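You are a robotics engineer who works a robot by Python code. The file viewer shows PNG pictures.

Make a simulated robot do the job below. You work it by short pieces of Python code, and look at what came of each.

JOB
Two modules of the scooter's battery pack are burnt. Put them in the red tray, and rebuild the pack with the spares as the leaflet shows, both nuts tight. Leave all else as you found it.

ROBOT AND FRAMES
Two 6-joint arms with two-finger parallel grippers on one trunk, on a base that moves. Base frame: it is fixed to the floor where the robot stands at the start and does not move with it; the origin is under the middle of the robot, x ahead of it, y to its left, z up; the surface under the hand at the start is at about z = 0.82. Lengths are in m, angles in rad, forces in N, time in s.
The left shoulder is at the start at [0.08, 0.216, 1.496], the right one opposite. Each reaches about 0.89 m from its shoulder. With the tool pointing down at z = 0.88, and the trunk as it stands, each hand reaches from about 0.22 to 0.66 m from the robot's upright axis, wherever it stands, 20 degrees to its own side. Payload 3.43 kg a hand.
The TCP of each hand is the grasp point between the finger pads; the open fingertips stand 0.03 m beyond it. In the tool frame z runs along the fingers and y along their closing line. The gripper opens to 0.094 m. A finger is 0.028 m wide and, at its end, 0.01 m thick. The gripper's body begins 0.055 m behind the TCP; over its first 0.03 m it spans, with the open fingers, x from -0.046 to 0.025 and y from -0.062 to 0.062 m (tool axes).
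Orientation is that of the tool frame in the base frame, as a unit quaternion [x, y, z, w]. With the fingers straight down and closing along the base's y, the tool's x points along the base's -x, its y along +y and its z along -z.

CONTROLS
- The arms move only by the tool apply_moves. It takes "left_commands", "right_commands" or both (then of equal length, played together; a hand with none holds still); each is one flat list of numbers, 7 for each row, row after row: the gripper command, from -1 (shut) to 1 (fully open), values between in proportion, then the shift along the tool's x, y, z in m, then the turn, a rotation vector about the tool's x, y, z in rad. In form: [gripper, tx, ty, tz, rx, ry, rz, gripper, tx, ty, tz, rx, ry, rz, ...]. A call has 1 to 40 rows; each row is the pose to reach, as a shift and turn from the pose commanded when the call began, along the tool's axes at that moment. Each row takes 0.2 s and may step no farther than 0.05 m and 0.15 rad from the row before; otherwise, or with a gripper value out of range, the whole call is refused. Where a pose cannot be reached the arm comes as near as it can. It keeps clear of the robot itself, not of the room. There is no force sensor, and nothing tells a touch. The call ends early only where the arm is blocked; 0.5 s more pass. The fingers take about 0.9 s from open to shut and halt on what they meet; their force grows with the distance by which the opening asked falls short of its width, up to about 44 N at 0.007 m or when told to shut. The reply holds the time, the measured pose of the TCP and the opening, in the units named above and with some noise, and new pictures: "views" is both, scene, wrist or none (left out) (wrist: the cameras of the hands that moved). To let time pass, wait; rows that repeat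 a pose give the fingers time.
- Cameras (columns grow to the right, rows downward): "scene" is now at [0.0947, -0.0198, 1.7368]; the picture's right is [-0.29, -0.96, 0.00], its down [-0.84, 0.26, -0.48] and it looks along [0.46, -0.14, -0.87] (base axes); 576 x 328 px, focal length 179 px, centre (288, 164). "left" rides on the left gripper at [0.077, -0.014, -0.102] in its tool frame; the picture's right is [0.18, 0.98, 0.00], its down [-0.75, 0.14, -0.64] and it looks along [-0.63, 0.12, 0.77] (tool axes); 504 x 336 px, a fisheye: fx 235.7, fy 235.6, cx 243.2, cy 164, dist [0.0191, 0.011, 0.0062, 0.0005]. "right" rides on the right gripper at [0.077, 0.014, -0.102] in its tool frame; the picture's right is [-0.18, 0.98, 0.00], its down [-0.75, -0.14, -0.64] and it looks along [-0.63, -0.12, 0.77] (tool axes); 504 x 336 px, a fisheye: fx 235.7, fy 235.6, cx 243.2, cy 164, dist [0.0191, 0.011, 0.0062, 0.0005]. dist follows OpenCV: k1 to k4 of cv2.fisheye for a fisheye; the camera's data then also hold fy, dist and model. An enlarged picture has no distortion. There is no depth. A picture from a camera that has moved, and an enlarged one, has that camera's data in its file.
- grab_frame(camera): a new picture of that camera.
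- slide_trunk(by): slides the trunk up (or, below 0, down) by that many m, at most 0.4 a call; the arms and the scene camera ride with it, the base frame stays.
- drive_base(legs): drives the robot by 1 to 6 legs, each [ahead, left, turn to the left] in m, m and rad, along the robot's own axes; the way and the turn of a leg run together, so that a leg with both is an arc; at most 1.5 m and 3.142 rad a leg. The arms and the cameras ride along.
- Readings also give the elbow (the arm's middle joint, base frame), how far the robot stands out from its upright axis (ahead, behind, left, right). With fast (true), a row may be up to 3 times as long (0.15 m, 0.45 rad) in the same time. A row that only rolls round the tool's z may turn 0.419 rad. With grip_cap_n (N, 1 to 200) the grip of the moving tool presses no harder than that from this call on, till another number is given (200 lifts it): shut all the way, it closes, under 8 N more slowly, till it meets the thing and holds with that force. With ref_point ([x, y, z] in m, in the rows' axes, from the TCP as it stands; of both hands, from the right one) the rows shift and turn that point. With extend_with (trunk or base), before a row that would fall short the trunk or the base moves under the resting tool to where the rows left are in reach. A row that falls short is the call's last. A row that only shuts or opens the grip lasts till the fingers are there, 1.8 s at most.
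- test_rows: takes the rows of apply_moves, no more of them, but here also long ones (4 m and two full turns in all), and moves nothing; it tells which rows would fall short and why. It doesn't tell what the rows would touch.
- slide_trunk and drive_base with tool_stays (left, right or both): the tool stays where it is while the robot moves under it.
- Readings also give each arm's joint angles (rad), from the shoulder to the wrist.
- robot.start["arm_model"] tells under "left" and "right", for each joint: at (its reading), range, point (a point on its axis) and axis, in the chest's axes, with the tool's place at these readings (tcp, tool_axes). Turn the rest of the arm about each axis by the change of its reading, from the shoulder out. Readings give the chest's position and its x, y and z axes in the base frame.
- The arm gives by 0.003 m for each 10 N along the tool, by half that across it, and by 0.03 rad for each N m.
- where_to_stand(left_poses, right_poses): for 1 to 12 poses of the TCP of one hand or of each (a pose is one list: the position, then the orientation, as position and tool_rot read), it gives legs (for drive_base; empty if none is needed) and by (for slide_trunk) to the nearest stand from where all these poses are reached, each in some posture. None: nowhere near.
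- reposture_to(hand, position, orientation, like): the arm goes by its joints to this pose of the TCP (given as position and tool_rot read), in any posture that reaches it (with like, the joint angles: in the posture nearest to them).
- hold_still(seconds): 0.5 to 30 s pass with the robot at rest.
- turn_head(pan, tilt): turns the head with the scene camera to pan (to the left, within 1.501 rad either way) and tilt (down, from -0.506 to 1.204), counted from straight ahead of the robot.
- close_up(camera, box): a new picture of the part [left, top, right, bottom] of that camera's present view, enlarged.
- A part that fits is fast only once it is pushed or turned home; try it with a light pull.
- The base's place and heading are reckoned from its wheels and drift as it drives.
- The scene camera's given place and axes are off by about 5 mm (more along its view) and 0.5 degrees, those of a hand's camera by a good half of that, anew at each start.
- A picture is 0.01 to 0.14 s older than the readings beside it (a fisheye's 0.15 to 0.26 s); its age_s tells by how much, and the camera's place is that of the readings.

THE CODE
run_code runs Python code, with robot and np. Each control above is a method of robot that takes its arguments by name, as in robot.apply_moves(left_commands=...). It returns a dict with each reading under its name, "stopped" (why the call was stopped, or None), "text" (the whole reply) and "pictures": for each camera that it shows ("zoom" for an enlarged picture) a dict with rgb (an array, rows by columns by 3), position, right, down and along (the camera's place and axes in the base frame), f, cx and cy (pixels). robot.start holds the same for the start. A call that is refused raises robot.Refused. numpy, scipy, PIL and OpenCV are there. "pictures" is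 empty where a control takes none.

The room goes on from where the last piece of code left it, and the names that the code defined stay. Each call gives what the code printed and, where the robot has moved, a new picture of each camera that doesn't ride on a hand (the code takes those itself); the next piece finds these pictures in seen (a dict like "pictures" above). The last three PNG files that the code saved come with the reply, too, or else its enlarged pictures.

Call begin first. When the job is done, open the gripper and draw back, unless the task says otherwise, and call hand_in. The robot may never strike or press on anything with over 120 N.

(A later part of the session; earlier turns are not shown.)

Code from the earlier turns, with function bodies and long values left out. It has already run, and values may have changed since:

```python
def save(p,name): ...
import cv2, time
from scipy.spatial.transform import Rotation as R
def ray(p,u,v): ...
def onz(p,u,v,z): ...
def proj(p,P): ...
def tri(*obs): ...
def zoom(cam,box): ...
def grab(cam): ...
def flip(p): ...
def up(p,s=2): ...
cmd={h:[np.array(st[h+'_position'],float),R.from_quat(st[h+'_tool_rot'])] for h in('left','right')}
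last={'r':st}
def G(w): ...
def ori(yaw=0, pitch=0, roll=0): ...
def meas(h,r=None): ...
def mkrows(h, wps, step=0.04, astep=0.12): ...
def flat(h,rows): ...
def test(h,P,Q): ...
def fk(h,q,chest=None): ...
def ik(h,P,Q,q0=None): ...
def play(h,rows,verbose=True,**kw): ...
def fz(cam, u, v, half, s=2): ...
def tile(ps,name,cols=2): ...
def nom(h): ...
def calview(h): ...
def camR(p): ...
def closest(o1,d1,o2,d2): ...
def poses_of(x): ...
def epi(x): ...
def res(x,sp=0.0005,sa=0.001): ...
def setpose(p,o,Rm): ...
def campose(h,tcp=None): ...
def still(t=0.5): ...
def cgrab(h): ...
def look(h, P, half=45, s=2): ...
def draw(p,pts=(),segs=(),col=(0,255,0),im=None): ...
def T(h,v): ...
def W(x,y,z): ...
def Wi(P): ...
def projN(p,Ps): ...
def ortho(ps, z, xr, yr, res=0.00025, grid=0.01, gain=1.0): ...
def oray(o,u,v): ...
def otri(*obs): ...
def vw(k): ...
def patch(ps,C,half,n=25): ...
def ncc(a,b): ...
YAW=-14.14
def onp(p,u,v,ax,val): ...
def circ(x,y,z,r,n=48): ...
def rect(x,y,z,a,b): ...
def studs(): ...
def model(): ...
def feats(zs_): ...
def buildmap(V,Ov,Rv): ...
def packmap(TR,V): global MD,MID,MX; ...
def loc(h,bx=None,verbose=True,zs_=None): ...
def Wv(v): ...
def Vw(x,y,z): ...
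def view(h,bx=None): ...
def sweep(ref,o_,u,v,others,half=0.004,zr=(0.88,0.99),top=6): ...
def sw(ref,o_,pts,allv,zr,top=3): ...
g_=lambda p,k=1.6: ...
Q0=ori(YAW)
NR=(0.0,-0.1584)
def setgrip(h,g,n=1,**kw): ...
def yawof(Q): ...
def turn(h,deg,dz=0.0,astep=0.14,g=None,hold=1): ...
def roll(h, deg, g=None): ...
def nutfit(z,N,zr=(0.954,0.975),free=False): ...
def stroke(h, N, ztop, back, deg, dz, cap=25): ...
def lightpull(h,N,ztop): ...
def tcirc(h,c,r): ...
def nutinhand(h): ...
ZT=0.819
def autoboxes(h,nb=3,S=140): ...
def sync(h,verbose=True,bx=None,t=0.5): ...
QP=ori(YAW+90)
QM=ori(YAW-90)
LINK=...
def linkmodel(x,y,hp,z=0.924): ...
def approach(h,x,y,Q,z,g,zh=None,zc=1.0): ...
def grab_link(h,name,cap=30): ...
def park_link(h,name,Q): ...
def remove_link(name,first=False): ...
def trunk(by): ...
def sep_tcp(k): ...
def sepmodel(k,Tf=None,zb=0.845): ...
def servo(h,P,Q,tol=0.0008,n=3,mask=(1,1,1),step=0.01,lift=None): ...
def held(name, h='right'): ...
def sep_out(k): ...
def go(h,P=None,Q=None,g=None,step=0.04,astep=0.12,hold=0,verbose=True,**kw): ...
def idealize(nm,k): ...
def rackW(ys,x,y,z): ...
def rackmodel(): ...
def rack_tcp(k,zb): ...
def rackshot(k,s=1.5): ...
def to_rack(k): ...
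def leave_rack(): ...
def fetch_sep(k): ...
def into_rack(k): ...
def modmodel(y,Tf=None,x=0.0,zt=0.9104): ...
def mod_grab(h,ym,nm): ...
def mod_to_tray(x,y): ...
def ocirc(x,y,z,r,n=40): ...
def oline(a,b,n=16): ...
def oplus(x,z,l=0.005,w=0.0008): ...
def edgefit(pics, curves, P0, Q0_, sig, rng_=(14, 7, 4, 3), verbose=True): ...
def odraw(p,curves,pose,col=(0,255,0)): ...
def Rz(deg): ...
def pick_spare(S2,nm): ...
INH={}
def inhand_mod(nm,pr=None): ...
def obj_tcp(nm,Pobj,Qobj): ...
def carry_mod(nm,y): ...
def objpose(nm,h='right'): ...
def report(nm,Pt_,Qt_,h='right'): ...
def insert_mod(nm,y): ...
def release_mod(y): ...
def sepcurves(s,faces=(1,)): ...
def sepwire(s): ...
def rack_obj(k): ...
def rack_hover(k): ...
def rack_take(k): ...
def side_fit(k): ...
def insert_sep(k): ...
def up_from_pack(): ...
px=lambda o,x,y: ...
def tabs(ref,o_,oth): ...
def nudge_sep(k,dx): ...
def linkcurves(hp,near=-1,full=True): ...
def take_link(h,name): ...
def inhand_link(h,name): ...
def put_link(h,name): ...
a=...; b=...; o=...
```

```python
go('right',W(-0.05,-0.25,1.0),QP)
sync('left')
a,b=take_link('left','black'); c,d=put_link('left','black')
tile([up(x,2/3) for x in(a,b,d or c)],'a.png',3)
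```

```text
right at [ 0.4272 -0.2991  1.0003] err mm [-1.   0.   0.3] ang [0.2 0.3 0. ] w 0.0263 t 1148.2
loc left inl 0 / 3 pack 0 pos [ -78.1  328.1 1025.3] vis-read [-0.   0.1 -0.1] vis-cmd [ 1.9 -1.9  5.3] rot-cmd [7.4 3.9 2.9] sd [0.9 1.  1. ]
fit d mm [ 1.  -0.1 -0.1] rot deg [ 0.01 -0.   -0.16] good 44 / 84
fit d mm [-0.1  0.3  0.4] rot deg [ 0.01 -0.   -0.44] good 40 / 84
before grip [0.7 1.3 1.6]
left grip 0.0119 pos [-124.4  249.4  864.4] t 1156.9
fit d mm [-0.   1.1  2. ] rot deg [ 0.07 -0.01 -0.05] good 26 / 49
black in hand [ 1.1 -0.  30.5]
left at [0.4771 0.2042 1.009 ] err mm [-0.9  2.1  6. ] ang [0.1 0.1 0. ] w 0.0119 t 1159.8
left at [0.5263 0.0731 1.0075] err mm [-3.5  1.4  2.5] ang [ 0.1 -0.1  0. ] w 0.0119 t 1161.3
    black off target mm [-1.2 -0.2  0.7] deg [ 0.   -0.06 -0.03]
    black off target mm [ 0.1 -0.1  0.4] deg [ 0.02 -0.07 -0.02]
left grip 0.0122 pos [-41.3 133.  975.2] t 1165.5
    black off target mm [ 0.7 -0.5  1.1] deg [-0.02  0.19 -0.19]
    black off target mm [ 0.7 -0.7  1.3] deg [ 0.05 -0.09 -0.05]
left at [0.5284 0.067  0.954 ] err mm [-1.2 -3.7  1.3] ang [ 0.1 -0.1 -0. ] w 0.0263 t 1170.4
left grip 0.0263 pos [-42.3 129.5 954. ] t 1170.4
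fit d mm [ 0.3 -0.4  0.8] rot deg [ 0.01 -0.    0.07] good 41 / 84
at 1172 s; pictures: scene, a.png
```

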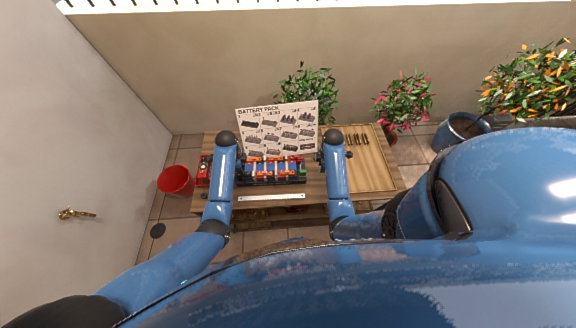

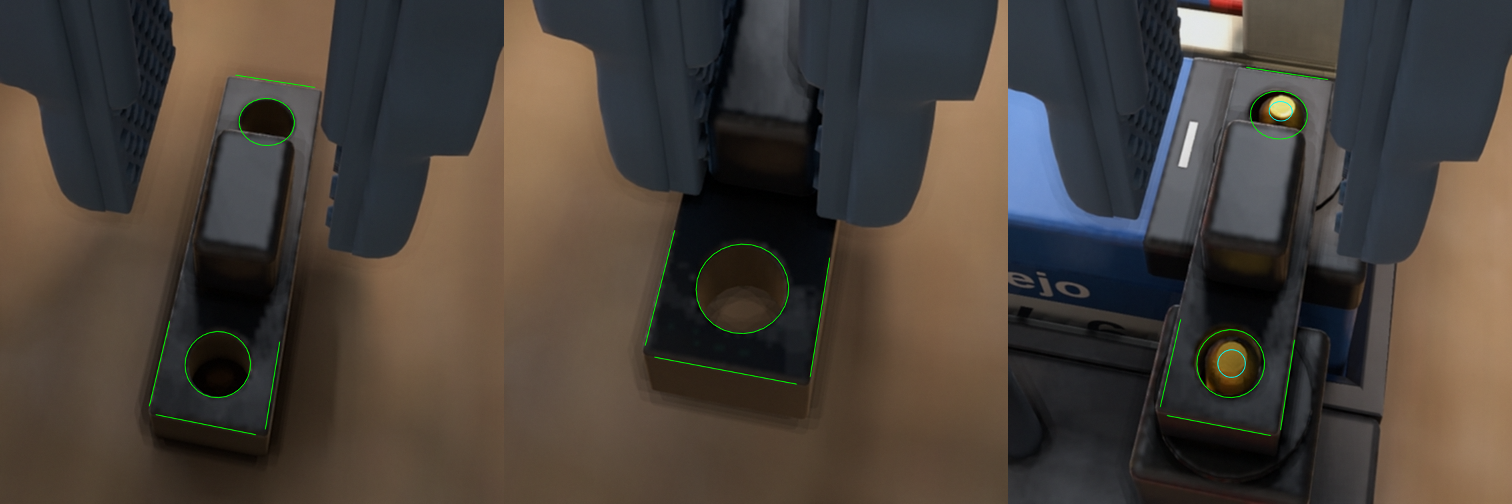

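```python
go('left',W(-0.03,0.12,1.03),ori(YAW-30,5),g=1); sync('left'); vA=view('left')
go('left',W(0.0,0.07,1.04),ori(YAW+15,3)); sync('left'); vB=view('left')
go('left',W(-0.10,0.08,1.01),ori(YAW,12)); sync('left'); vC=view('left')
go('left',W(-0.08,0.33,1.02),ori(YAW-10,5))
go('right',W(-0.03,-0.12,1.03),ori(YAW+35,5),g=1); sync('right'); vD=view('right')
go('right',W(-0.10,-0.08,1.01),ori(YAW,12)); sync('right'); vE=view('right')
go('right',W(0.015,-0.04,1.03),ori(YAW,2)); sync('right'); vF=view('right')
def linkfits(views):
    for n_,(x,y,hp) in LINK.items():
        pics=[]
        for v in views:
            for z in v[1:]:
                uv=[proj(z,W(x,y+s*hp,0.924)) for s in(-1,1)]
                if any(20<u<484 and 20<w<484 for u,w in uv): pics.append(z)
        cv=[ocirc(0,s*hp,0,0.005,28) for s in(-1,1)]+[oline([s*0.00875,t*(hp+0.007),0],[s*0.00875,t*0.015,0],8) for s in(-1,1) for t in(-1,1)]
        print(n_,len(pics),end=' '); edgefit(pics,cv,W(x,y,0.9242),Rz(0),[.002,.002,.002,.03,.03,.03],(6,4,3,2))
print('before'); linkfits([vw(k) for k in(0,1,5,7,10,14,15,17)])
print('now'); linkfits([vA,vB,vC,vD,vE,vF])
save(up(flip(vF[0])),'a.png')
```

```text
left at [0.5362 0.0559 1.0285] err mm [-1.8  1.1 -1.5] ang [0.1 0.1 0. ] w 0.0936 t 1174.6
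loc left inl 371 / 427 pack 28 pos [ -30.5  120.5 1028.8] vis-read [ 1.3 -0.2  0.1] vis-cmd [-0.5  0.5 -1.2] rot-cmd [ 0.1  3.7 -1.4] sd [0.2 0.1 0.3]
left at [ 0.5561 -0.0022  1.043 ] err mm [ 1.3 -1.2  3. ] ang [-0.   0.  -0.1] w 0.0936 t 1177.0
loc left inl 664 / 771 pack 38 pos [   1.7   69.7 1041.8] vis-read [ 0.2  0.5 -1.1] vis-cmd [ 1.7 -0.3  1.8] rot-cmd [-0.1  0.9 -3.6] sd [0.2 0.1 0.2]
left at [0.4581 0.0328 1.0089] err mm [-2.2 -0.3 -1.1] ang [ 0.  -0.4  0.1] w 0.0936 t 1178.6
loc left inl 100 / 124 pack 16 pos [-100.9   79.8 1008.4] vis-read [ 0.7  0.4 -0.5] vis-cmd [-0.9 -0.2 -1.6] rot-cmd [ 2.3 -4.   2.4] sd [0.4 0.3 0.3]
left at [0.5384 0.2743 1.0227] err mm [-2.4  3.7  2.7] ang [-0.1 -0.1  0.1] w 0.0936 t 1181.0
right at [ 0.4792 -0.1772  1.0292] err mm [-0.1  0.7 -0.8] ang [ 0.3  0.2 -0.1] w 0.0935 t 1183.4
loc right inl 382 / 429 pack 20 pos [ -30.1 -119.2 1029.9] vis-read [0.3 0.3 0.8] vis-cmd [-0.1  0.8 -0.1] rot-cmd [3.8 5.6 1. ] sd [0.2 0.2 0.2]
right at [ 0.423  -0.1218  1.0095] err mm [ 1.8  0.3 -0.5] ang [-0.  -0.4 -0.2] w 0.0935 t 1185.5
loc right inl 127 / 150 pack 22 pos [ -97.7  -80.4 1010.3] vis-read [ 0.7 -1.   1.2] vis-cmd [ 2.3 -0.4  0.3] rot-cmd [ 1.9 -5.  -1.9] sd [0.3 0.3 0.3]
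right at [ 0.5406 -0.1098  1.0304] err mm [-1.9  1.6  0.4] ang [-0.3  0.4  0.2] w 0.0935 t 1187.8
loc right inl 336 / 368 pack 34 pos [  13.5  -38.9 1030.7] vis-read [1.1 0.3 0.1] vis-cmd [-1.5  1.1  0.7] rot-cmd [-6.   6.   3.1] sd [0.2 0.2 0.2]
before
black 9 fit d mm [ 0.1 -0.2 -0.8] rot deg [ 0.39 -1.85  0.26] good 324 / 756
red 6 fit d mm [0.  0.3 0.2] rot deg [ 0.01 -2.51  0.02] good 358 / 504
F23 14 fit d mm [ 0.  -0.1 -0.1] rot deg [-0.07 -2.24 -0.09] good 814 / 1176
F45 10 fit d mm [ 0.   0.1 -0. ] rot deg [-0.2  -1.58 -0.01] good 577 / 840
B12 10 fit d mm [ 0.2 -0.1 -0.3] rot deg [-0.22 -1.04 -0.2 ] good 520 / 840
B34 10 fit d mm [0.1 0.  0.1] rot deg [-0.05 -2.24 -0.07] good 509 / 840
now
black 8 fit d mm [ 1.1 -0.7 -0.9] rot deg [-0.15 -2.38 -0.13] good 354 / 672
red 5 fit d mm [-0.7 -0.4  0.2] rot deg [-0.14 -2.29 -0.41] good 247 / 420
F23 10 fit d mm [-0.   0.3 -0.2] rot deg [ 0.18 -2.54 -0.08] good 447 / 840
F45 7 fit d mm [-0.9  0.5  0.2] rot deg [-0.09 -2.45 -0.04] good 410 / 588
B12 3 fit d mm [ 0.5  0.1 -0. ] rot deg [-0.47 -1.52 -0.29] good 194 / 252
B34 2 fit d mm [-0.5  0.6  1. ] rot deg [ 1.25 -2.27  0.76] good 145 / 168
at 1188 s; pictures: scene, a.png
```

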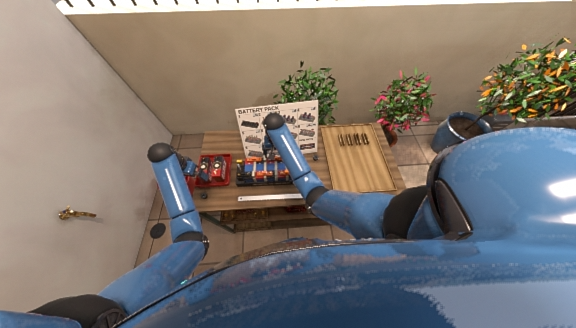

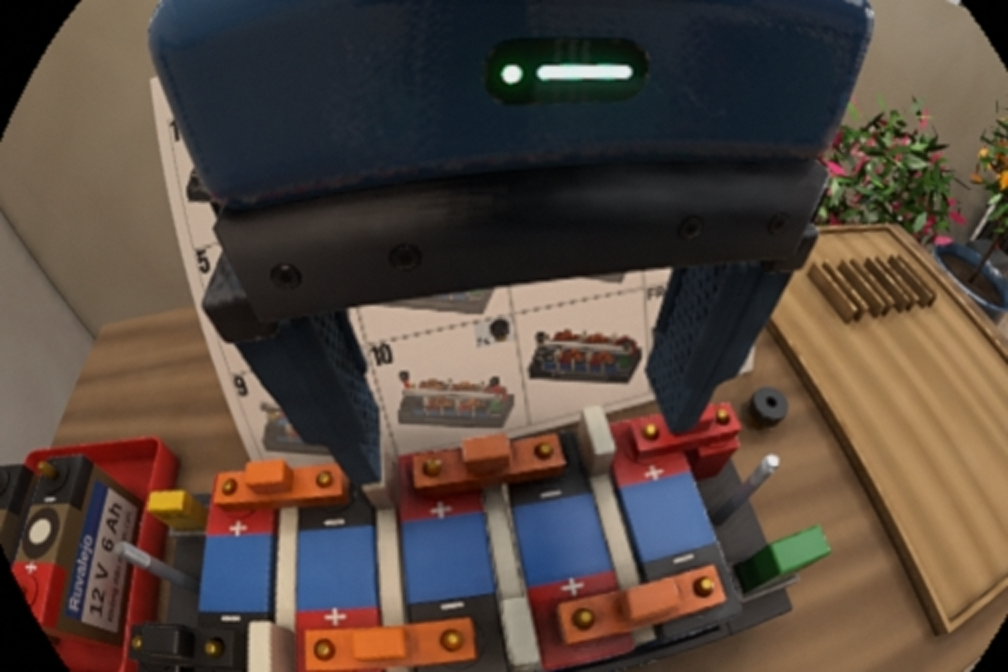

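```python
def barend(s): return [ocirc(0,s*0.1584,0,0.0052,28),oline([-0.009,s*0.172,0],[0.009,s*0.172,0],8)]+[oline([t*0.0109,s*0.168,0],[t*0.0109,s*0.12,0],12) for t in(-1,1)]
def barmid(a,b): return [oline([t*0.0109,a,0],[t*0.0109,b,0],24) for t in(-1,1)]
BZ=ZT+0.0175; B0=(W(-0.1385,-0.0005,BZ),Rz(0))
go('right',W(-0.10,-0.15,0.99),Q0,g=G(0.036))
go('right',W(-0.095,-0.17,0.975),Q0); sync('right'); zr=look('right',W(-0.1385,-0.155,BZ),40,1.5)
go('left',W(-0.095,0.17,0.99),Q0); sync('left'); zl=look('left',W(-0.1385,0.155,BZ),40,1.5)
B1=edgefit([zr,zl],barend(-1)+barend(1),*B0,[.004,.004,.001,.001,.001,.02],(40,24,14,7,4,3))
tile([odraw(zl,barend(1),B1),odraw(zr,barend(-1),B1)],'a.png'); print(Wi(B1[0]))
```

```text
right at [ 0.4054 -0.1926  0.9873] err mm [ 1.3 -2.7 -2.7] ang [ 0.1 -0.4  0. ] w 0.0358 t 1190.1
right at [ 0.4048 -0.2141  0.9735] err mm [ 0.7 -3.6 -1.5] ang [ 0.1 -0.4  0. ] w 0.0358 t 1191.1
loc right inl 132 / 157 pack 7 pos [ -93.3 -172.6  974.5] vis-read [0.1 0.7 0.9] vis-cmd [ 1.7 -2.6 -0.5] rot-cmd [ 3.9 -6.1  0.5] sd [0.6 0.4 0.5]
left at [0.4859 0.1204 0.9901] err mm [-1.3  1.2  0.1] ang [-0.1  0.   0.1] w 0.0936 t 1193.2
loc left inl 179 / 210 pack 6 pos [-95.7 171.  989.4] vis-read [ 0.8  0.6 -0.7] vis-cmd [-0.7  1.  -0.6] rot-cmd [0.3 0.6 2.7] sd [0.5 0.4 0.5]
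fit d mm [ 0.4  0.5 -0.3] rot deg [-0.02  0.    0.17] good 91 / 228
[-0.1381  0.      0.8362]
at 1194 s; pictures: scene, a.png
```

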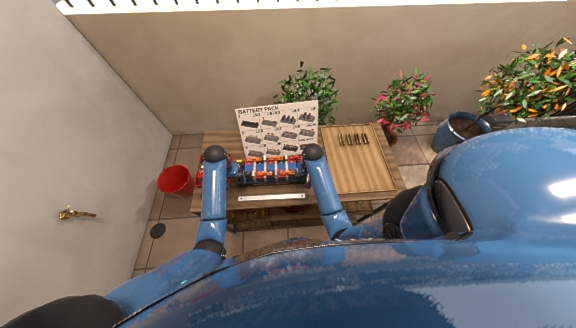

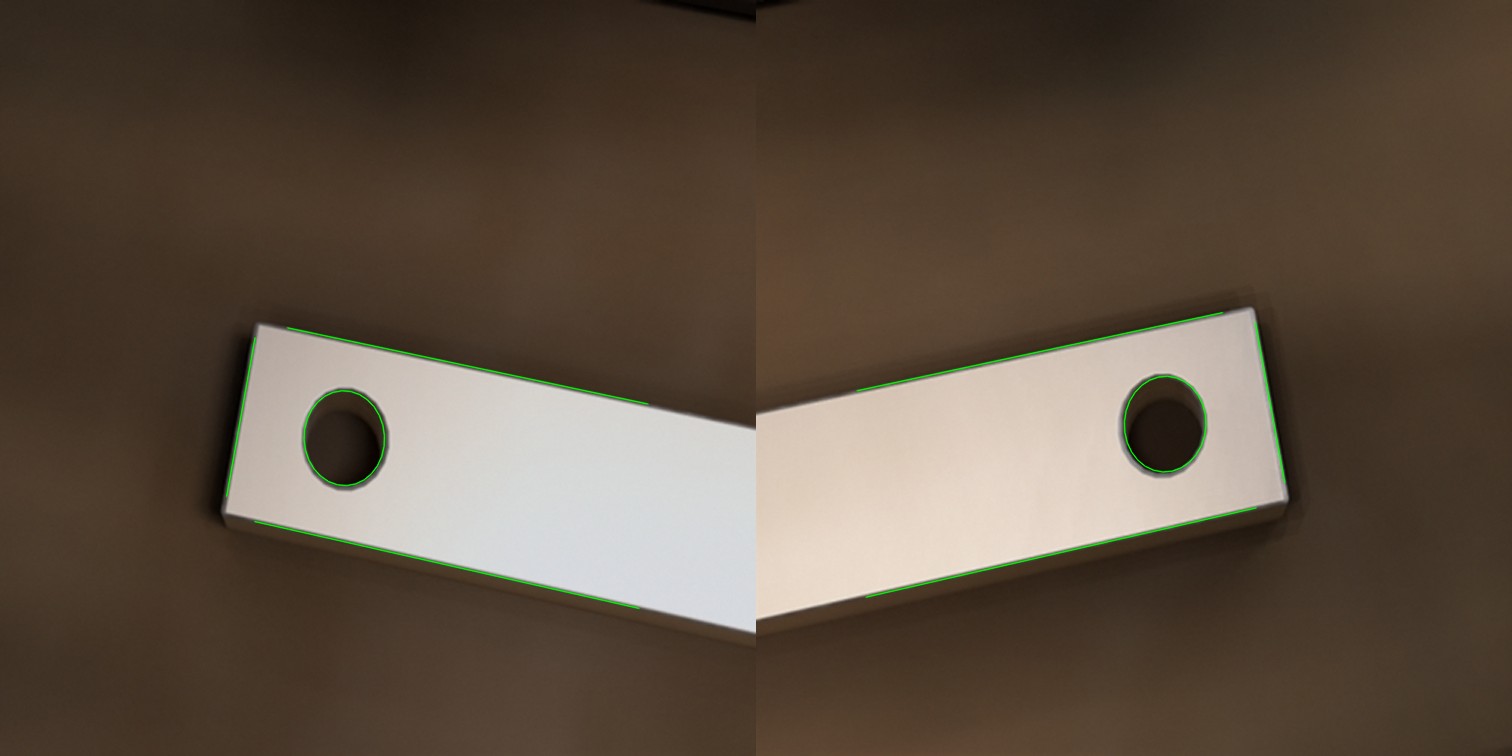

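```python
go('left',W(-0.02,0.26,1.05),Q0)
QB=ori(YAW+90.17)
go('right',W(-0.138,-0.02,0.98),QB,g=G(0.036))
go('right',W(-0.1381,0,0.92),QB,step=0.02); sync('right')
go('right',W(-0.1381,0,0.875),QB,step=0.015); sync('right')
go('right',W(-0.1381,0,0.8535),QB,step=0.006); sync('right')
setgrip('right',-1,grip_cap_n=200); still(); Pt,Qt=meas('right'); print(Wi(Pt))
INH['bar']=(Qt.inv().apply(B1[0]-Pt)*[1,0,1],QP.inv()*Rz(0)); print(INH['bar'][0])
go('right',cmd['right'][0]+[0,0,0.02],step=0.005)
go('right',W(-0.138,0,1.0),QP,step=0.02)
go('right',W(0,0,1.0),QP,step=0.02); sync('right')
Pt,Qt=obj_tcp('bar',W(0,0,0.975),Rz(0)); go('right',Pt,Qt); sync('right')
go('left',W(0.04,0.19,1.05),Q0); sync('left')
loc('right',autoboxes('right')); zr=look('right',T('right',[0.03,0,0.016]),65,1.5); loc('left',autoboxes('left')); zl=look('left',W(0,0.155,0.975),38,1.5)
Bp=objpose('bar'); tile([odraw(zl,barend(1),Bp),odraw(zr,barmid(-0.07,0.03),Bp)],'a.png')
```

```text
left at [0.58   0.1875 1.0528] err mm [-1.9 -0.6  2.8] ang [-0.   0.   0.1] w 0.0936 t 1195.4
right at [ 0.3985 -0.0513  0.9803] err mm [-0.5  3.3  0.3] ang [0.  0.2 0. ] w 0.0358 t 1198.6
right at [ 0.4042 -0.034   0.9215] err mm [0.4 1.2 1.5] ang [ 0.   0.2 -0.2] w 0.0358 t 1199.8
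loc right inl 32 / 56 pack 3 pos [-138.9    1.6  920. ] vis-read [-0.9  0.5 -1.5] vis-cmd [-0.8  1.6 -0. ] rot-cmd [ 0.6  3.1 -3.8] sd [0.4 0.3 0.4]
right at [ 0.4049 -0.0336  0.8745] err mm [ 1.1  1.6 -0.5] ang [-0.3 -0.1  0.1] w 0.0358 t 1201.3
loc right inl 1 / 6 pack 1 pos [-137.4    1.2  873.7] vis-read [-0.2 -0.5 -0.5] vis-cmd [ 0.7  1.2 -1.3] rot-cmd [-4.2 -1.7  1.2] sd [0.5 0.3 0.7]
right at [ 0.4033 -0.0366  0.8532] err mm [-0.5 -1.4 -0.3] ang [-0.2  0.1  0.1] w 0.0358 t 1202.8
loc right inl 0 / 3 pack 0 pos [-138.5   -0.9  853.4] vis-read [-0.3  0.3 -0.2] vis-cmd [-0.4 -0.9 -0.1] rot-cmd [-4.  -1.9  1.3] sd [0.8 0.8 0.9]
right grip 0.0217 pos [-138.1   -1.2  853.2] t 1204.1
[-0.1381 -0.0012  0.8532]
[-0.0013  0.      0.017 ]
right at [ 0.4014 -0.0365  0.8726] err mm [-2.2 -0.7 -1. ] ang [-0.1 -0.   0. ] w 0.0217 t 1205.9
right at [ 0.4034 -0.0376  0.9996] err mm [-0.5 -2.4 -0.4] ang [-0.3 -0.1  0.2] w 0.0217 t 1207.8
right at [ 0.537  -0.068   1.0003] err mm [-0.7  0.9  0.3] ang [-0.3 -0.1  0.2] w 0.0217 t 1209.7
loc right inl 510 / 576 pack 6 pos [  -2.6    1.5 1000. ] vis-read [-1.6  0.8  0.1] vis-cmd [-2.6  1.5  0. ] rot-cmd [-2.8 -0.1  4.3] sd [0.2 0.2 0.2]
right at [ 0.5381 -0.0718  0.9936] err mm [ 0.7 -1.7  1.6] ang [ 0.4 -0.1 -0.2] w 0.0217 t 1210.8
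loc right inl 486 / 555 pack 1 pos [  0.7  -2.5 991.8] vis-read [ 0.2  0.  -1.4] vis-cmd [ 0.7 -1.3 -0.3] rot-cmd [ 6.7  0.3 -3.4] sd [0.2 0.2 0.2]
left at [0.6204 0.1032 1.0517] err mm [-2.5 -2.4  1.7] ang [-0.  -0.   0.1] w 0.0936 t 1212.4
loc left inl 638 / 756 pack 7 pos [  38.5  187.8 1050.3] vis-read [ 0.1  0.9 -1.2] vis-cmd [-1.5 -2.2  0.3] rot-cmd [0.  0.8 1.7] sd [0.3 0.1 0.3]
loc right inl 546 / 616 pack 1 pos [  0.7  -2.7 991.4] vis-read [-0.3  0.9 -0.8] vis-cmd [-0.  -0.1 -0.3] rot-cmd [ 0.2 -0.  -0. ] sd [0.2 0.2 0.2]
loc left inl 637 / 750 pack 6 pos [  38.6  187.9 1050.2] vis-read [ 0.1  0.  -0.1] vis-cmd [ 0.1  0.  -0.1] rot-cmd [-0.3  0.2 -0.2] sd [0.3 0.1 0.3]
at 1213 s; pictures: scene, a.png
```

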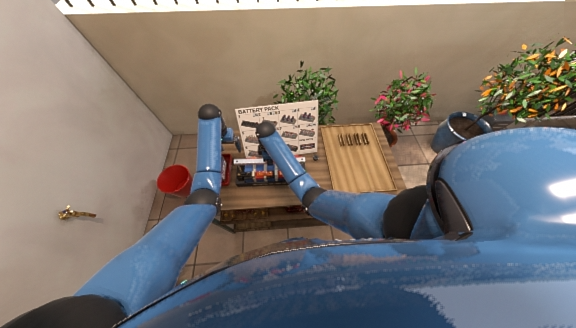

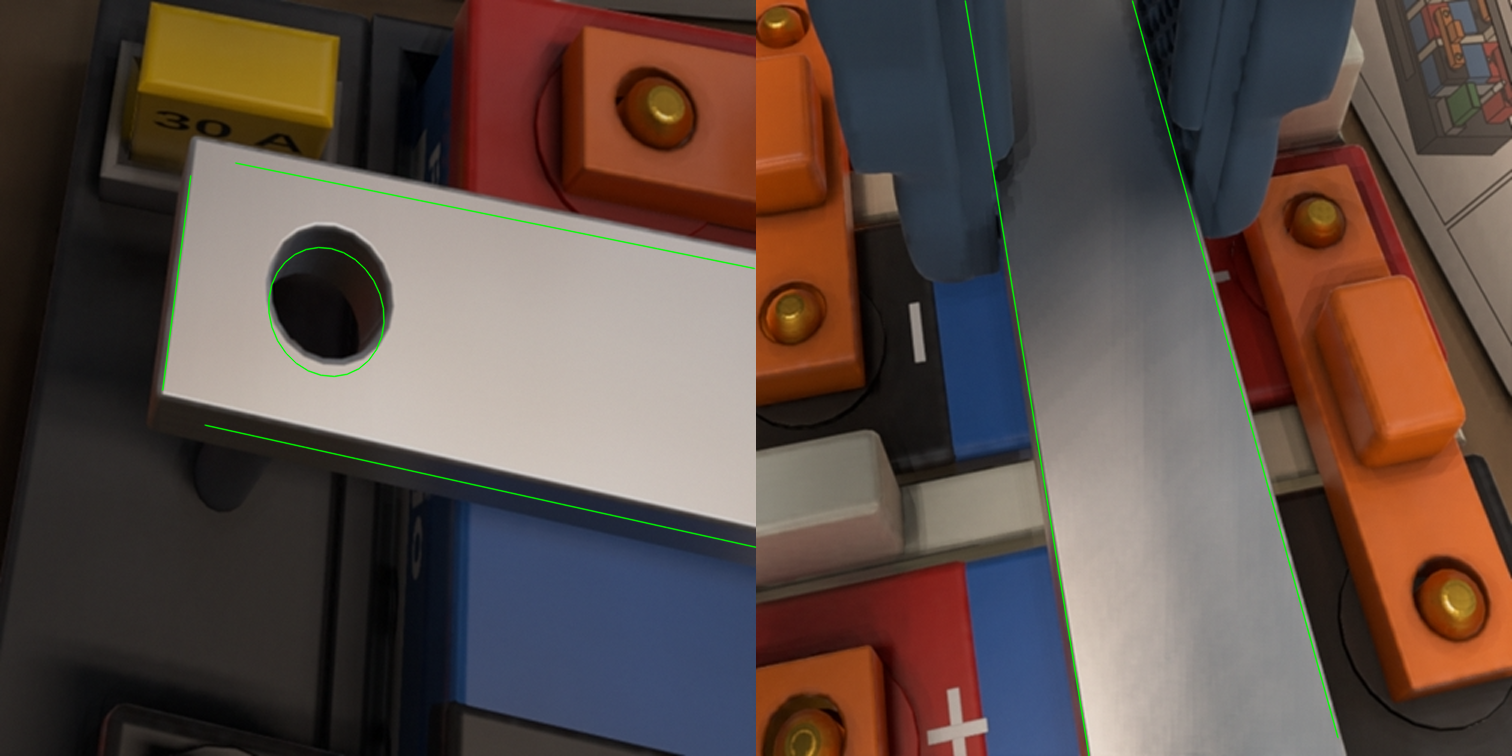

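```python
def barend(s): return [ocirc(0,s*0.1584,0,0.0056,28),oline([-0.009,s*0.1718,0],[0.009,s*0.1718,0],8)]+[oline([t*0.0107,s*0.168,0],[t*0.0107,s*0.125,0],12) for t in(-1,1)]
def barmid(a,b): return [oline([t*0.0107,a,0],[t*0.0107,b,0],24) for t in(-1,1)]
def barfit():
    loc('right',autoboxes('right'),False); zr=look('right',T('right',[0.03,0,0.016]),65,1.5); Bp=objpose('bar'); Pt,Qt=meas('right')
    loc('left',autoboxes('left'),False); zl=look('left',Bp[0]+Bp[1].apply([0,0.15,0]),42,1.5)
    ps=edgefit([zl,zr],barend(1)+barmid(-0.065,-0.016),*Bp,[.001,.002,.001,.004,.002,.01],(24,14,7,4,3))
    INH['bar']=(Qt.inv().apply(ps[0]-Pt),Qt.inv()*ps[1])
    print('holes L',np.round(Wi(ps[0]+ps[1].apply([0,0.1584,0]))*1000,1),'R',np.round(Wi(ps[0]+ps[1].apply([0,-0.1584,0]))*1000,1))
    rr_=dict(last['r']); rr_['right_position']=list(Pt); rr_['right_tool_rot']=list(Qt.as_quat()); last['r']=rr_
    return ps,[draw(odraw(zl,barend(1),ps),segs=model()[:12]+[circ(0,0.1584,0.9476,0.0033)],col=(0,255,255)),odraw(zr,barmid(-0.07,0.0),ps)]
ps,o=barfit(); tile(o,'a.png')
s_=zoom('scene',[280,145,320,175]); save(up(s_),'b.png')
```

```text
fit d mm [0.2 0.2 2.5] rot deg [-0.07 -0.   -0.28] good 92 / 206
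holes L [  2.2 157.3 977.9] R [  -0.4 -159.5  976.2]
at 1213 s; pictures: a.png, b.png
```

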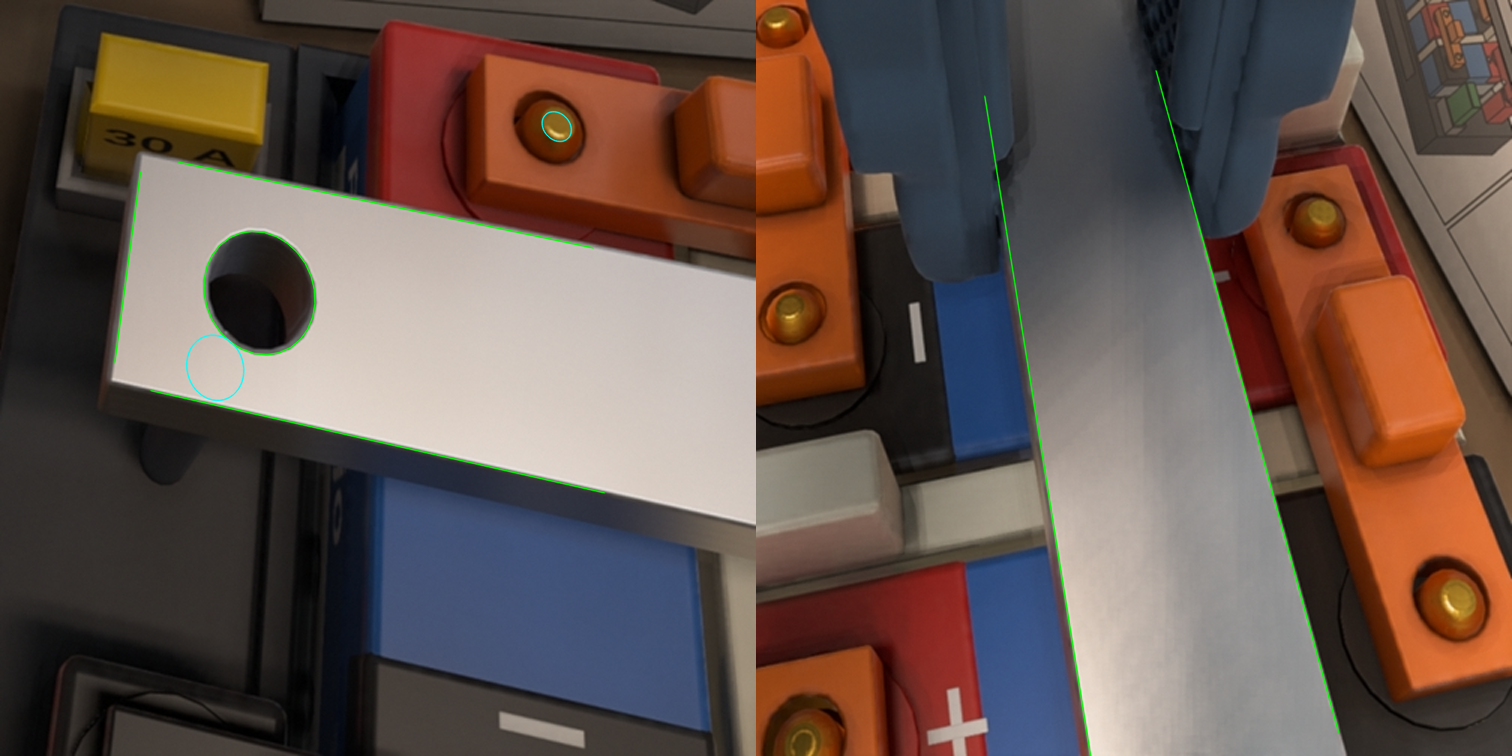

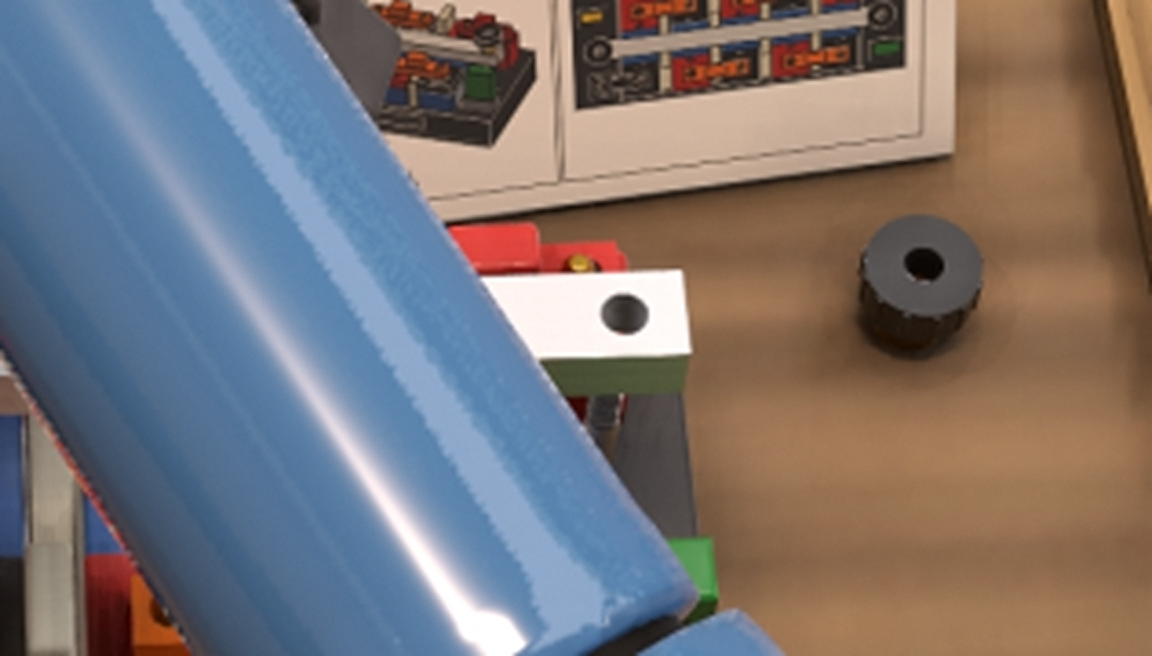

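```python
def barend(s): return [ocirc(0,s*0.1584,0,0.0056,28),oline([-0.009,s*0.172,0],[0.009,s*0.172,0],8)]+[oline([t*0.0109,s*0.168,0],[t*0.0109,s*0.125,0],12) for t in(-1,1)]
def barmid(a,b): return [oline([t*0.0109,a,0],[t*0.0109,b,0],24) for t in(-1,1)]
def barfit():
    t,Qo=INH['bar']; INH['bar']=(np.array([t[0],t[1],0.0168]),Qo)
    loc('right',autoboxes('right'),False); zr=look('right',T('right',[0.03,0,0.016]),65,1.5); Bp=objpose('bar'); Pt,Qt=meas('right')
    loc('left',autoboxes('left'),False); zl=look('left',Bp[0]+Bp[1].apply([0,0.15,0]),42,1.5)
    ps=edgefit([zl,zr],barend(1)+barmid(-0.065,-0.016),*Bp,[.001,.002,.0002,.001,.002,.01],(14,7,4,3),False)
    INH['bar']=(Qt.inv().apply(ps[0]-Pt),Qt.inv()*ps[1])
    L=Wi(ps[0]+ps[1].apply([0,0.1584,0]))-[0,0.1584,0]; Rr=Wi(ps[0]+ps[1].apply([0,-0.1584,0]))+[0,0.1584,0]
    print('holes off L',np.round(L*1000,1),'R',np.round(Rr*1000,1))
    return ps,L,Rr,[draw(odraw(zl,barend(1),ps),segs=model()[:12]+[circ(0,0.1584,0.9476,0.0033)],col=(0,255,255)),odraw(zr,barmid(-0.07,0.0),ps)]
ps,L,Rr,o=barfit()
for i in range(6):
    Pm,Qm=meas('right'); a=0.7
    if i==0: cmd['right']=[Pm.copy(),Qm]
    else: cmd['right']=[cmd['right'][0]+a*(Pm-cmd['right'][0]),R.from_rotvec(a*(Qm*cmd['right'][1].inv()).as_rotvec())*cmd['right'][1]]
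    Pt,Qt=obj_tcp('bar',W(0,0,0.9695),Rz(0)); go('right',Pt,Qt,step=0.004,verbose=False); still()
    ps,L,Rr,o=barfit()
    if max(np.hypot(*L[:2]),np.hypot(*Rr[:2]))<0.0011: break
tile(o,'a.png')
```

```text
holes off L [  2.6  -1.4 975.8] R [ -0.2  -1.3 974.2]
holes off L [  1.   -0.2 970. ] R [  1.1  -0.2 968.7]
holes off L [  0.4  -0.1 968.3] R [  1.   -0.1 969.9]
at 1215 s; pictures: scene, a.png
```

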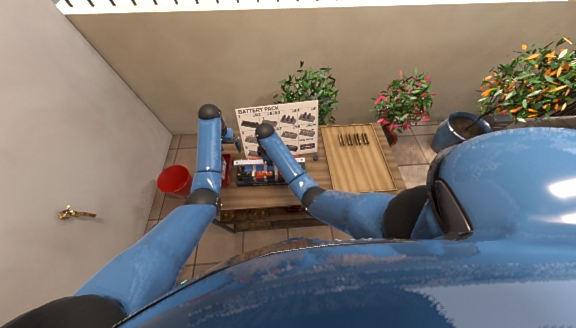

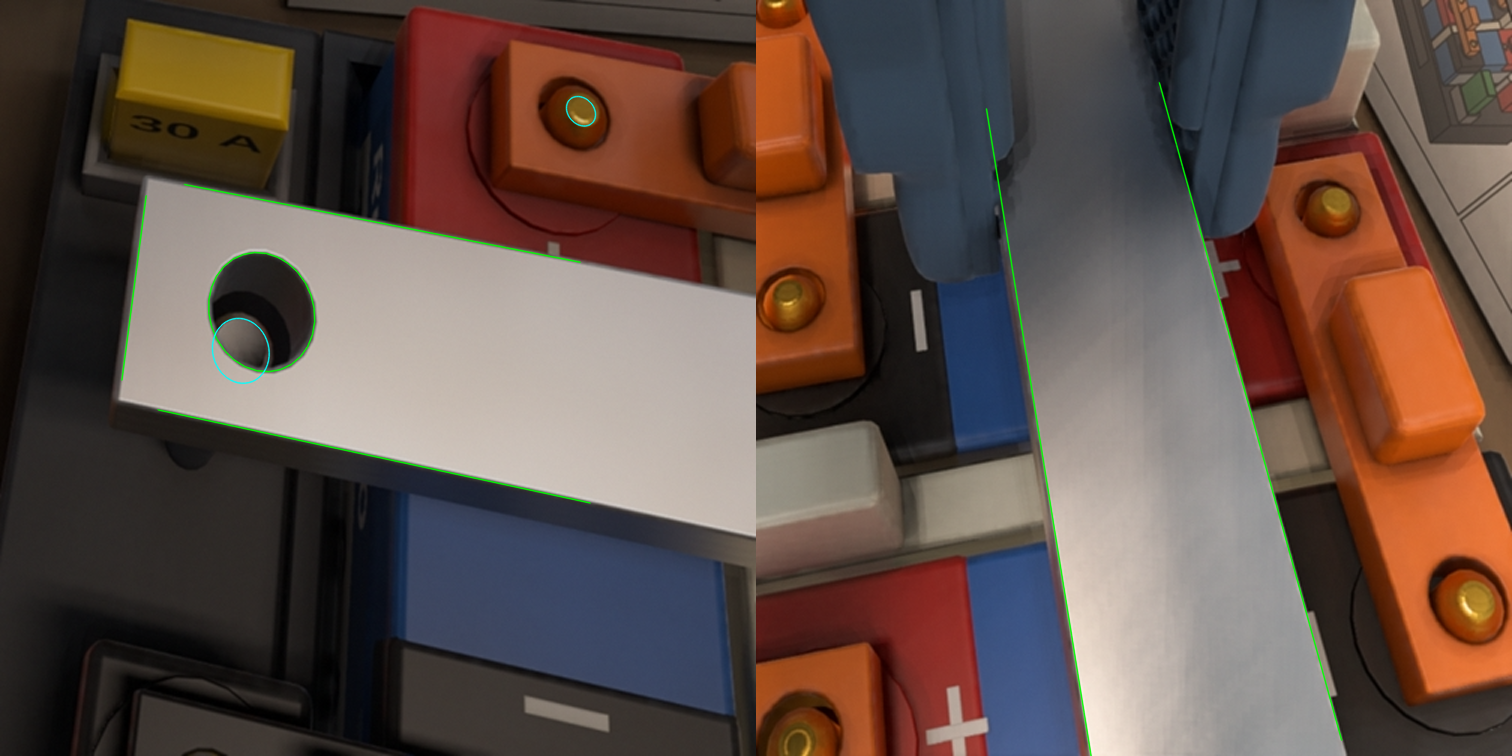

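```python
go('right',cmd['right'][0]+Vw(-0.0004,0,-0.013),step=0.0015); still()
ps,L,Rr,o=barfit(); s_=zoom('scene',[285,150,315,172]); s_['rgb']=cv2.resize(s_['rgb'],(1328,756))[:,286:1042]
tile([o[0],s_],'a.png')
```

```text
right at [ 0.5357 -0.0701  0.9721] err mm [-1.  -0.5 -1. ] ang [-0.2  0.2 -0.1] w 0.0217 t 1217.0
holes off L [ -0.7  -0.3 954.8] R [ -0.9  -0.2 956.3]
at 1218 s; pictures: scene, a.png
```

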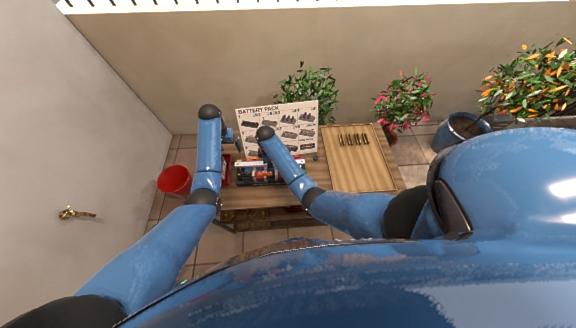

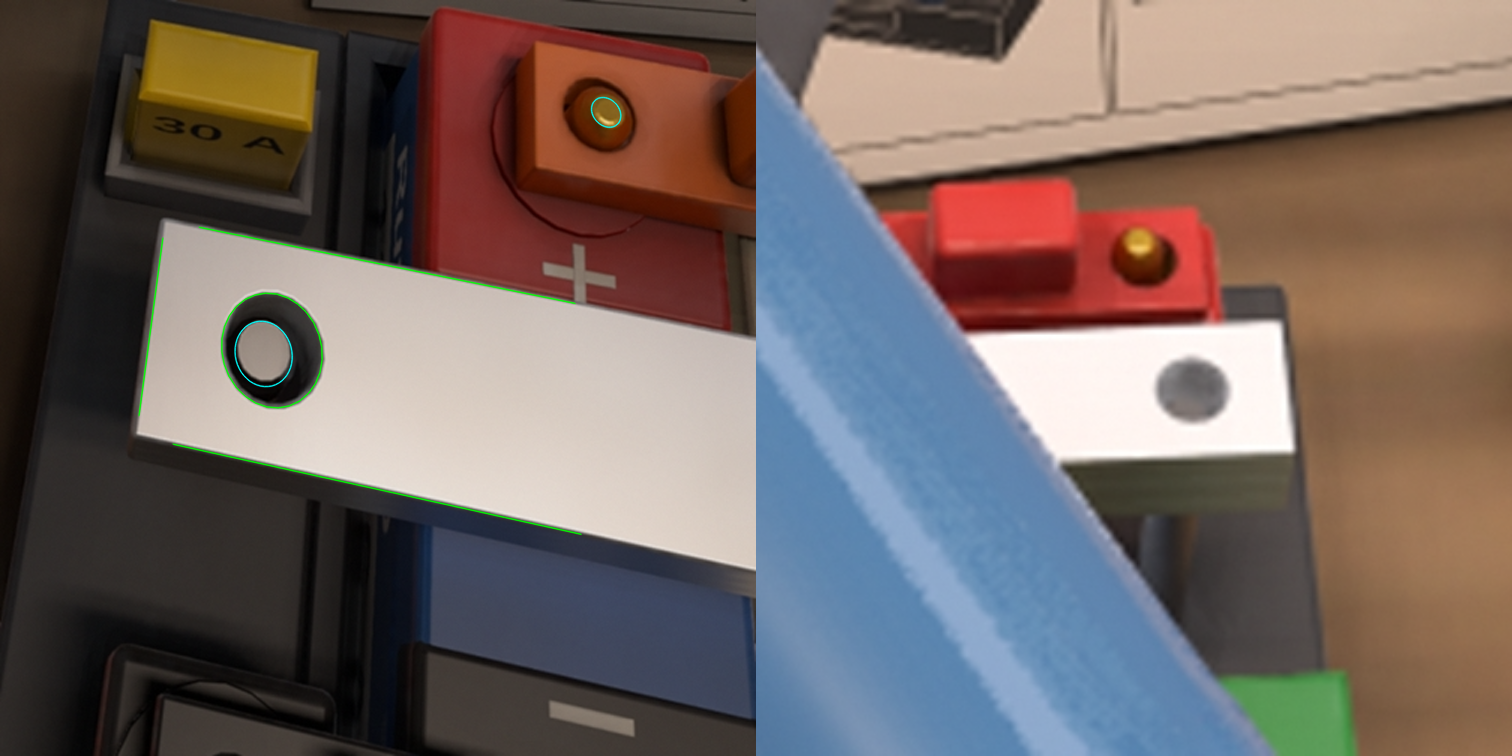

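```python
go('right',cmd['right'][0]+Vw(0.0004,0,-0.02),step=0.003); still(); ps,L,Rr,o=barfit()
dz=(L[2]+Rr[2])/2-0.9278; print(dz); assert dz<0.012
go('right',cmd['right'][0]+Vw(-0.5*(L[0]+Rr[0])*0.7,0,-dz-0.0015),step=0.002); still(); ps,L,Rr,o=barfit()
setgrip('right',G(0.034))
go('right',cmd['right'][0]+[0,0,0.05],step=0.01)
go('right',W(0.0,-0.17,1.02),ori(YAW+30,3),g=G(0.05)); sync('right'); zr=look('right',W(0,-0.155,0.93),45,1.5)
loc('left',autoboxes('left')); zl=look('left',W(0,0.15,0.93),42,1.5)
B2=edgefit([zl,zr],barend(1)+barend(-1),W(0,0,0.928),Rz(0),[.002,.002,.002,.004,.002,.01],(14,7,4,3))
tile([odraw(zl,barend(1),B2),odraw(zr,barend(-1),B2)],'a.png')
```

```text
right at [ 0.5372 -0.0714  0.9541] err mm [ 0.1 -1.7  1. ] ang [-0.2  0.3  0.1] w 0.0217 t 1219.2
holes off L [ -0.5  -0.4 935.2] R [ -0.   -0.4 936.9]
0.008269606610207814
right at [ 0.5373 -0.0714  0.9431] err mm [ 0.  -1.7 -0.3] ang [-0.2  0.3  0.1] w 0.0217 t 1221.0
holes off L [  0.3  -0.9 926.1] R [  0.9  -0.9 927.7]
right grip 0.0337 pos [  0.5  -2.3 943. ] t 1222.3
right at [ 0.5379 -0.0707  0.9941] err mm [ 0.6 -1.   0.7] ang [-0.3  0.3  0.1] w 0.0337 t 1223.8
right at [ 0.4971 -0.2346  1.0206] err mm [ 0.9 -0.8  0.6] ang [-0.3  0.1  0.1] w 0.0494 t 1226.0
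loc right inl 295 / 319 pack 32 pos [   1.1 -168.9 1020. ] vis-read [-0.1  0.6  0.1] vis-cmd [1.1 1.1 0. ] rot-cmd [-3.4  1.3  2.3] sd [0.2 0.2 0.2]
loc left inl 638 / 753 pack 26 pos [  38.4  187.2 1049.9] vis-read [ 0.1  1.3 -1. ] vis-cmd [-0.1 -0.7 -0.4] rot-cmd [-0.6 -0.2 -0.4] sd [0.2 0.1 0.3]
fit d mm [ 0.4 -0.5  0.5] rot deg [-0.23  0.02  0.09] good 84 / 228
at 1226 s; pictures: scene, a.png
```

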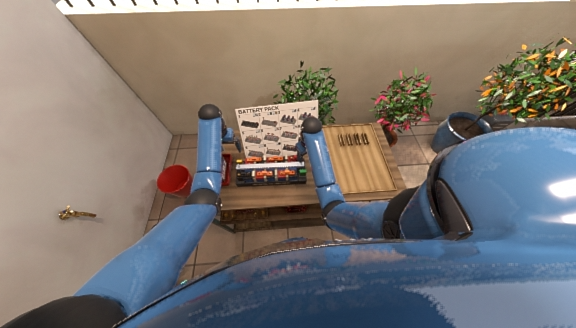

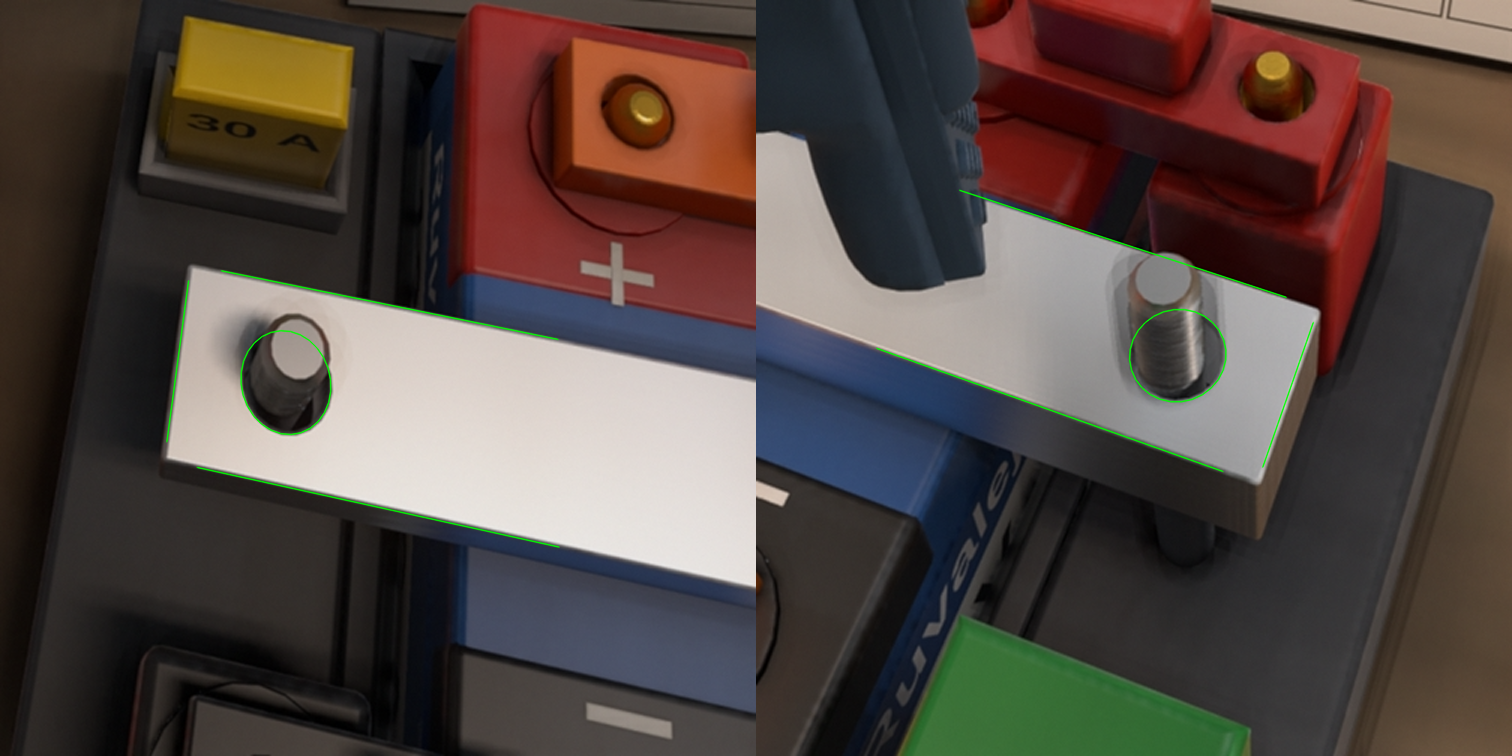

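```python
NUTC=[ocirc(0,0,0,0.0053,28),ocirc(0,0,0,0.0155,48)]
def take_nut(h,nm,xy):
    zt=0.847
    go(h,W(*xy,1.0),Q0,g=G(0.048),verbose=False,grip_cap_n=200)
    go(h,W(*xy,zt+0.042),Q0,step=0.025,verbose=False); sync(h,False)
    z=look(h,W(*xy,zt),55,1.5); ps=edgefit(z,NUTC,W(*xy,zt),Rz(0),[.004,.004,.001,.001,.001,.001],(40,24,14,7,4,3)); a=odraw(z,NUTC,ps)
    go(h,ps[0]+[0,0,0.0165],Q0,step=0.008,verbose=False)
    for i in range(3):
        still(); z=look(h,ps[0],55,1.5); ps2=edgefit(z,NUTC,ps[0],Rz(0),[.002,.002,.0007,.001,.001,.001],(24,14,7,4,3),False)
        d=Wv(meas(h)[0]-ps2[0])-[0,0,0.0165]; print('before grip',np.round(d*1000,1))
        if abs(d[0])<0.0009 and abs(d[1])<0.0015 and abs(d[2])<0.0015: break
        go(h,cmd[h][0]-Vw(*d)*0.9,Q0,verbose=False)
    setgrip(h,-1,grip_cap_n=15); w=last['r'][h+'_grip_width']; assert 0.026<w<0.033
    go(h,cmd[h][0]+[0,0,0.03],step=0.008,verbose=False); still()
    Pt,Qt=meas(h); z=look(h,T(h,[0,0,0.025]),50,1.5); ps=edgefit(z,NUTC,T(h,[0,0,0.0165]),Rz(0),[.002,.0006,.0012,.003,.003,.001],(24,14,7,4,3))
    INH[nm]=(Qt.inv().apply(ps[0]-Pt),Q0.inv()*Rz(0)); print(nm,'in hand',np.round(INH[nm][0]*1000,1)); return [a,odraw(z,NUTC,ps)]
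def nut_over(h,nm,N):
    P=cmd[h][0]; go(h,[P[0],P[1],1.015],Q0,verbose=False)
    go(h,W(*N,1.015),Q0,step=0.03,verbose=False); sync(h,False)
    tgt=W(*N,0.981); Pt,Qt=obj_tcp(nm,tgt,Rz(0))
    for i in range(6):
        go(h,Pt,Qt,step=0.006,verbose=False); still(); tcp,n_=loc(h,autoboxes(h),False); d=report(nm,tgt,Rz(0),h)
        ok=np.hypot(*d[:2])<0.8; a=0.8 if not ok else 0.5
        cmd[h][0]=cmd[h][0]+a*(tcp[0]-cmd[h][0]); cmd[h][1]=R.from_rotvec(0.4*(tcp[1]*cmd[h][1].inv()).as_rotvec())*cmd[h][1]
        if ok: break
go('left',W(-0.06,0.30,1.03),Q0)
o=take_nut('right','nutR',(0.0854,-0.2555)); nut_over('right','nutR',NR)
z=look('right',W(*NR,0.96),55,1.5); o.append(odraw(z,NUTC,objpose('nutR'))); tile([up(x,2/3) for x in o],'a.png',3)
```

```text
left at [0.5536 0.2338 1.0309] err mm [ 0.8 -2.9  0.9] ang [-0.1 -0.1  0.1] w 0.0936 t 1227.8
fit d mm [-0.6 -0.5  0.6] rot deg [-0. -0. -0.] good 73 / 76
before grip [1.  0.1 0.2]
before grip [ 0.1 -0.9 -0.3]
right grip 0.0285 pos [  84.7 -256.1  863.7] t 1236.2
fit d mm [-0.1  0.1  0.3] rot deg [-0.   -0.02 -0.  ] good 52 / 76
nutR in hand [ 0.1  0.1 16.2]
right at [ 0.5008 -0.2249  1.0122] err mm [ 1.8 -2.4 -2.8] ang [-0.1 -0.1 -0.1] w 0.0285 t 1240.9
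    nutR off target mm [-1.   1.8  1.1] deg [ 0.01 -0.05 -0.14]
    nutR off target mm [-0.7 -0.3  0.8] deg [-0.    0.08  0.4 ]
at 1244 s; pictures: scene, a.png
```

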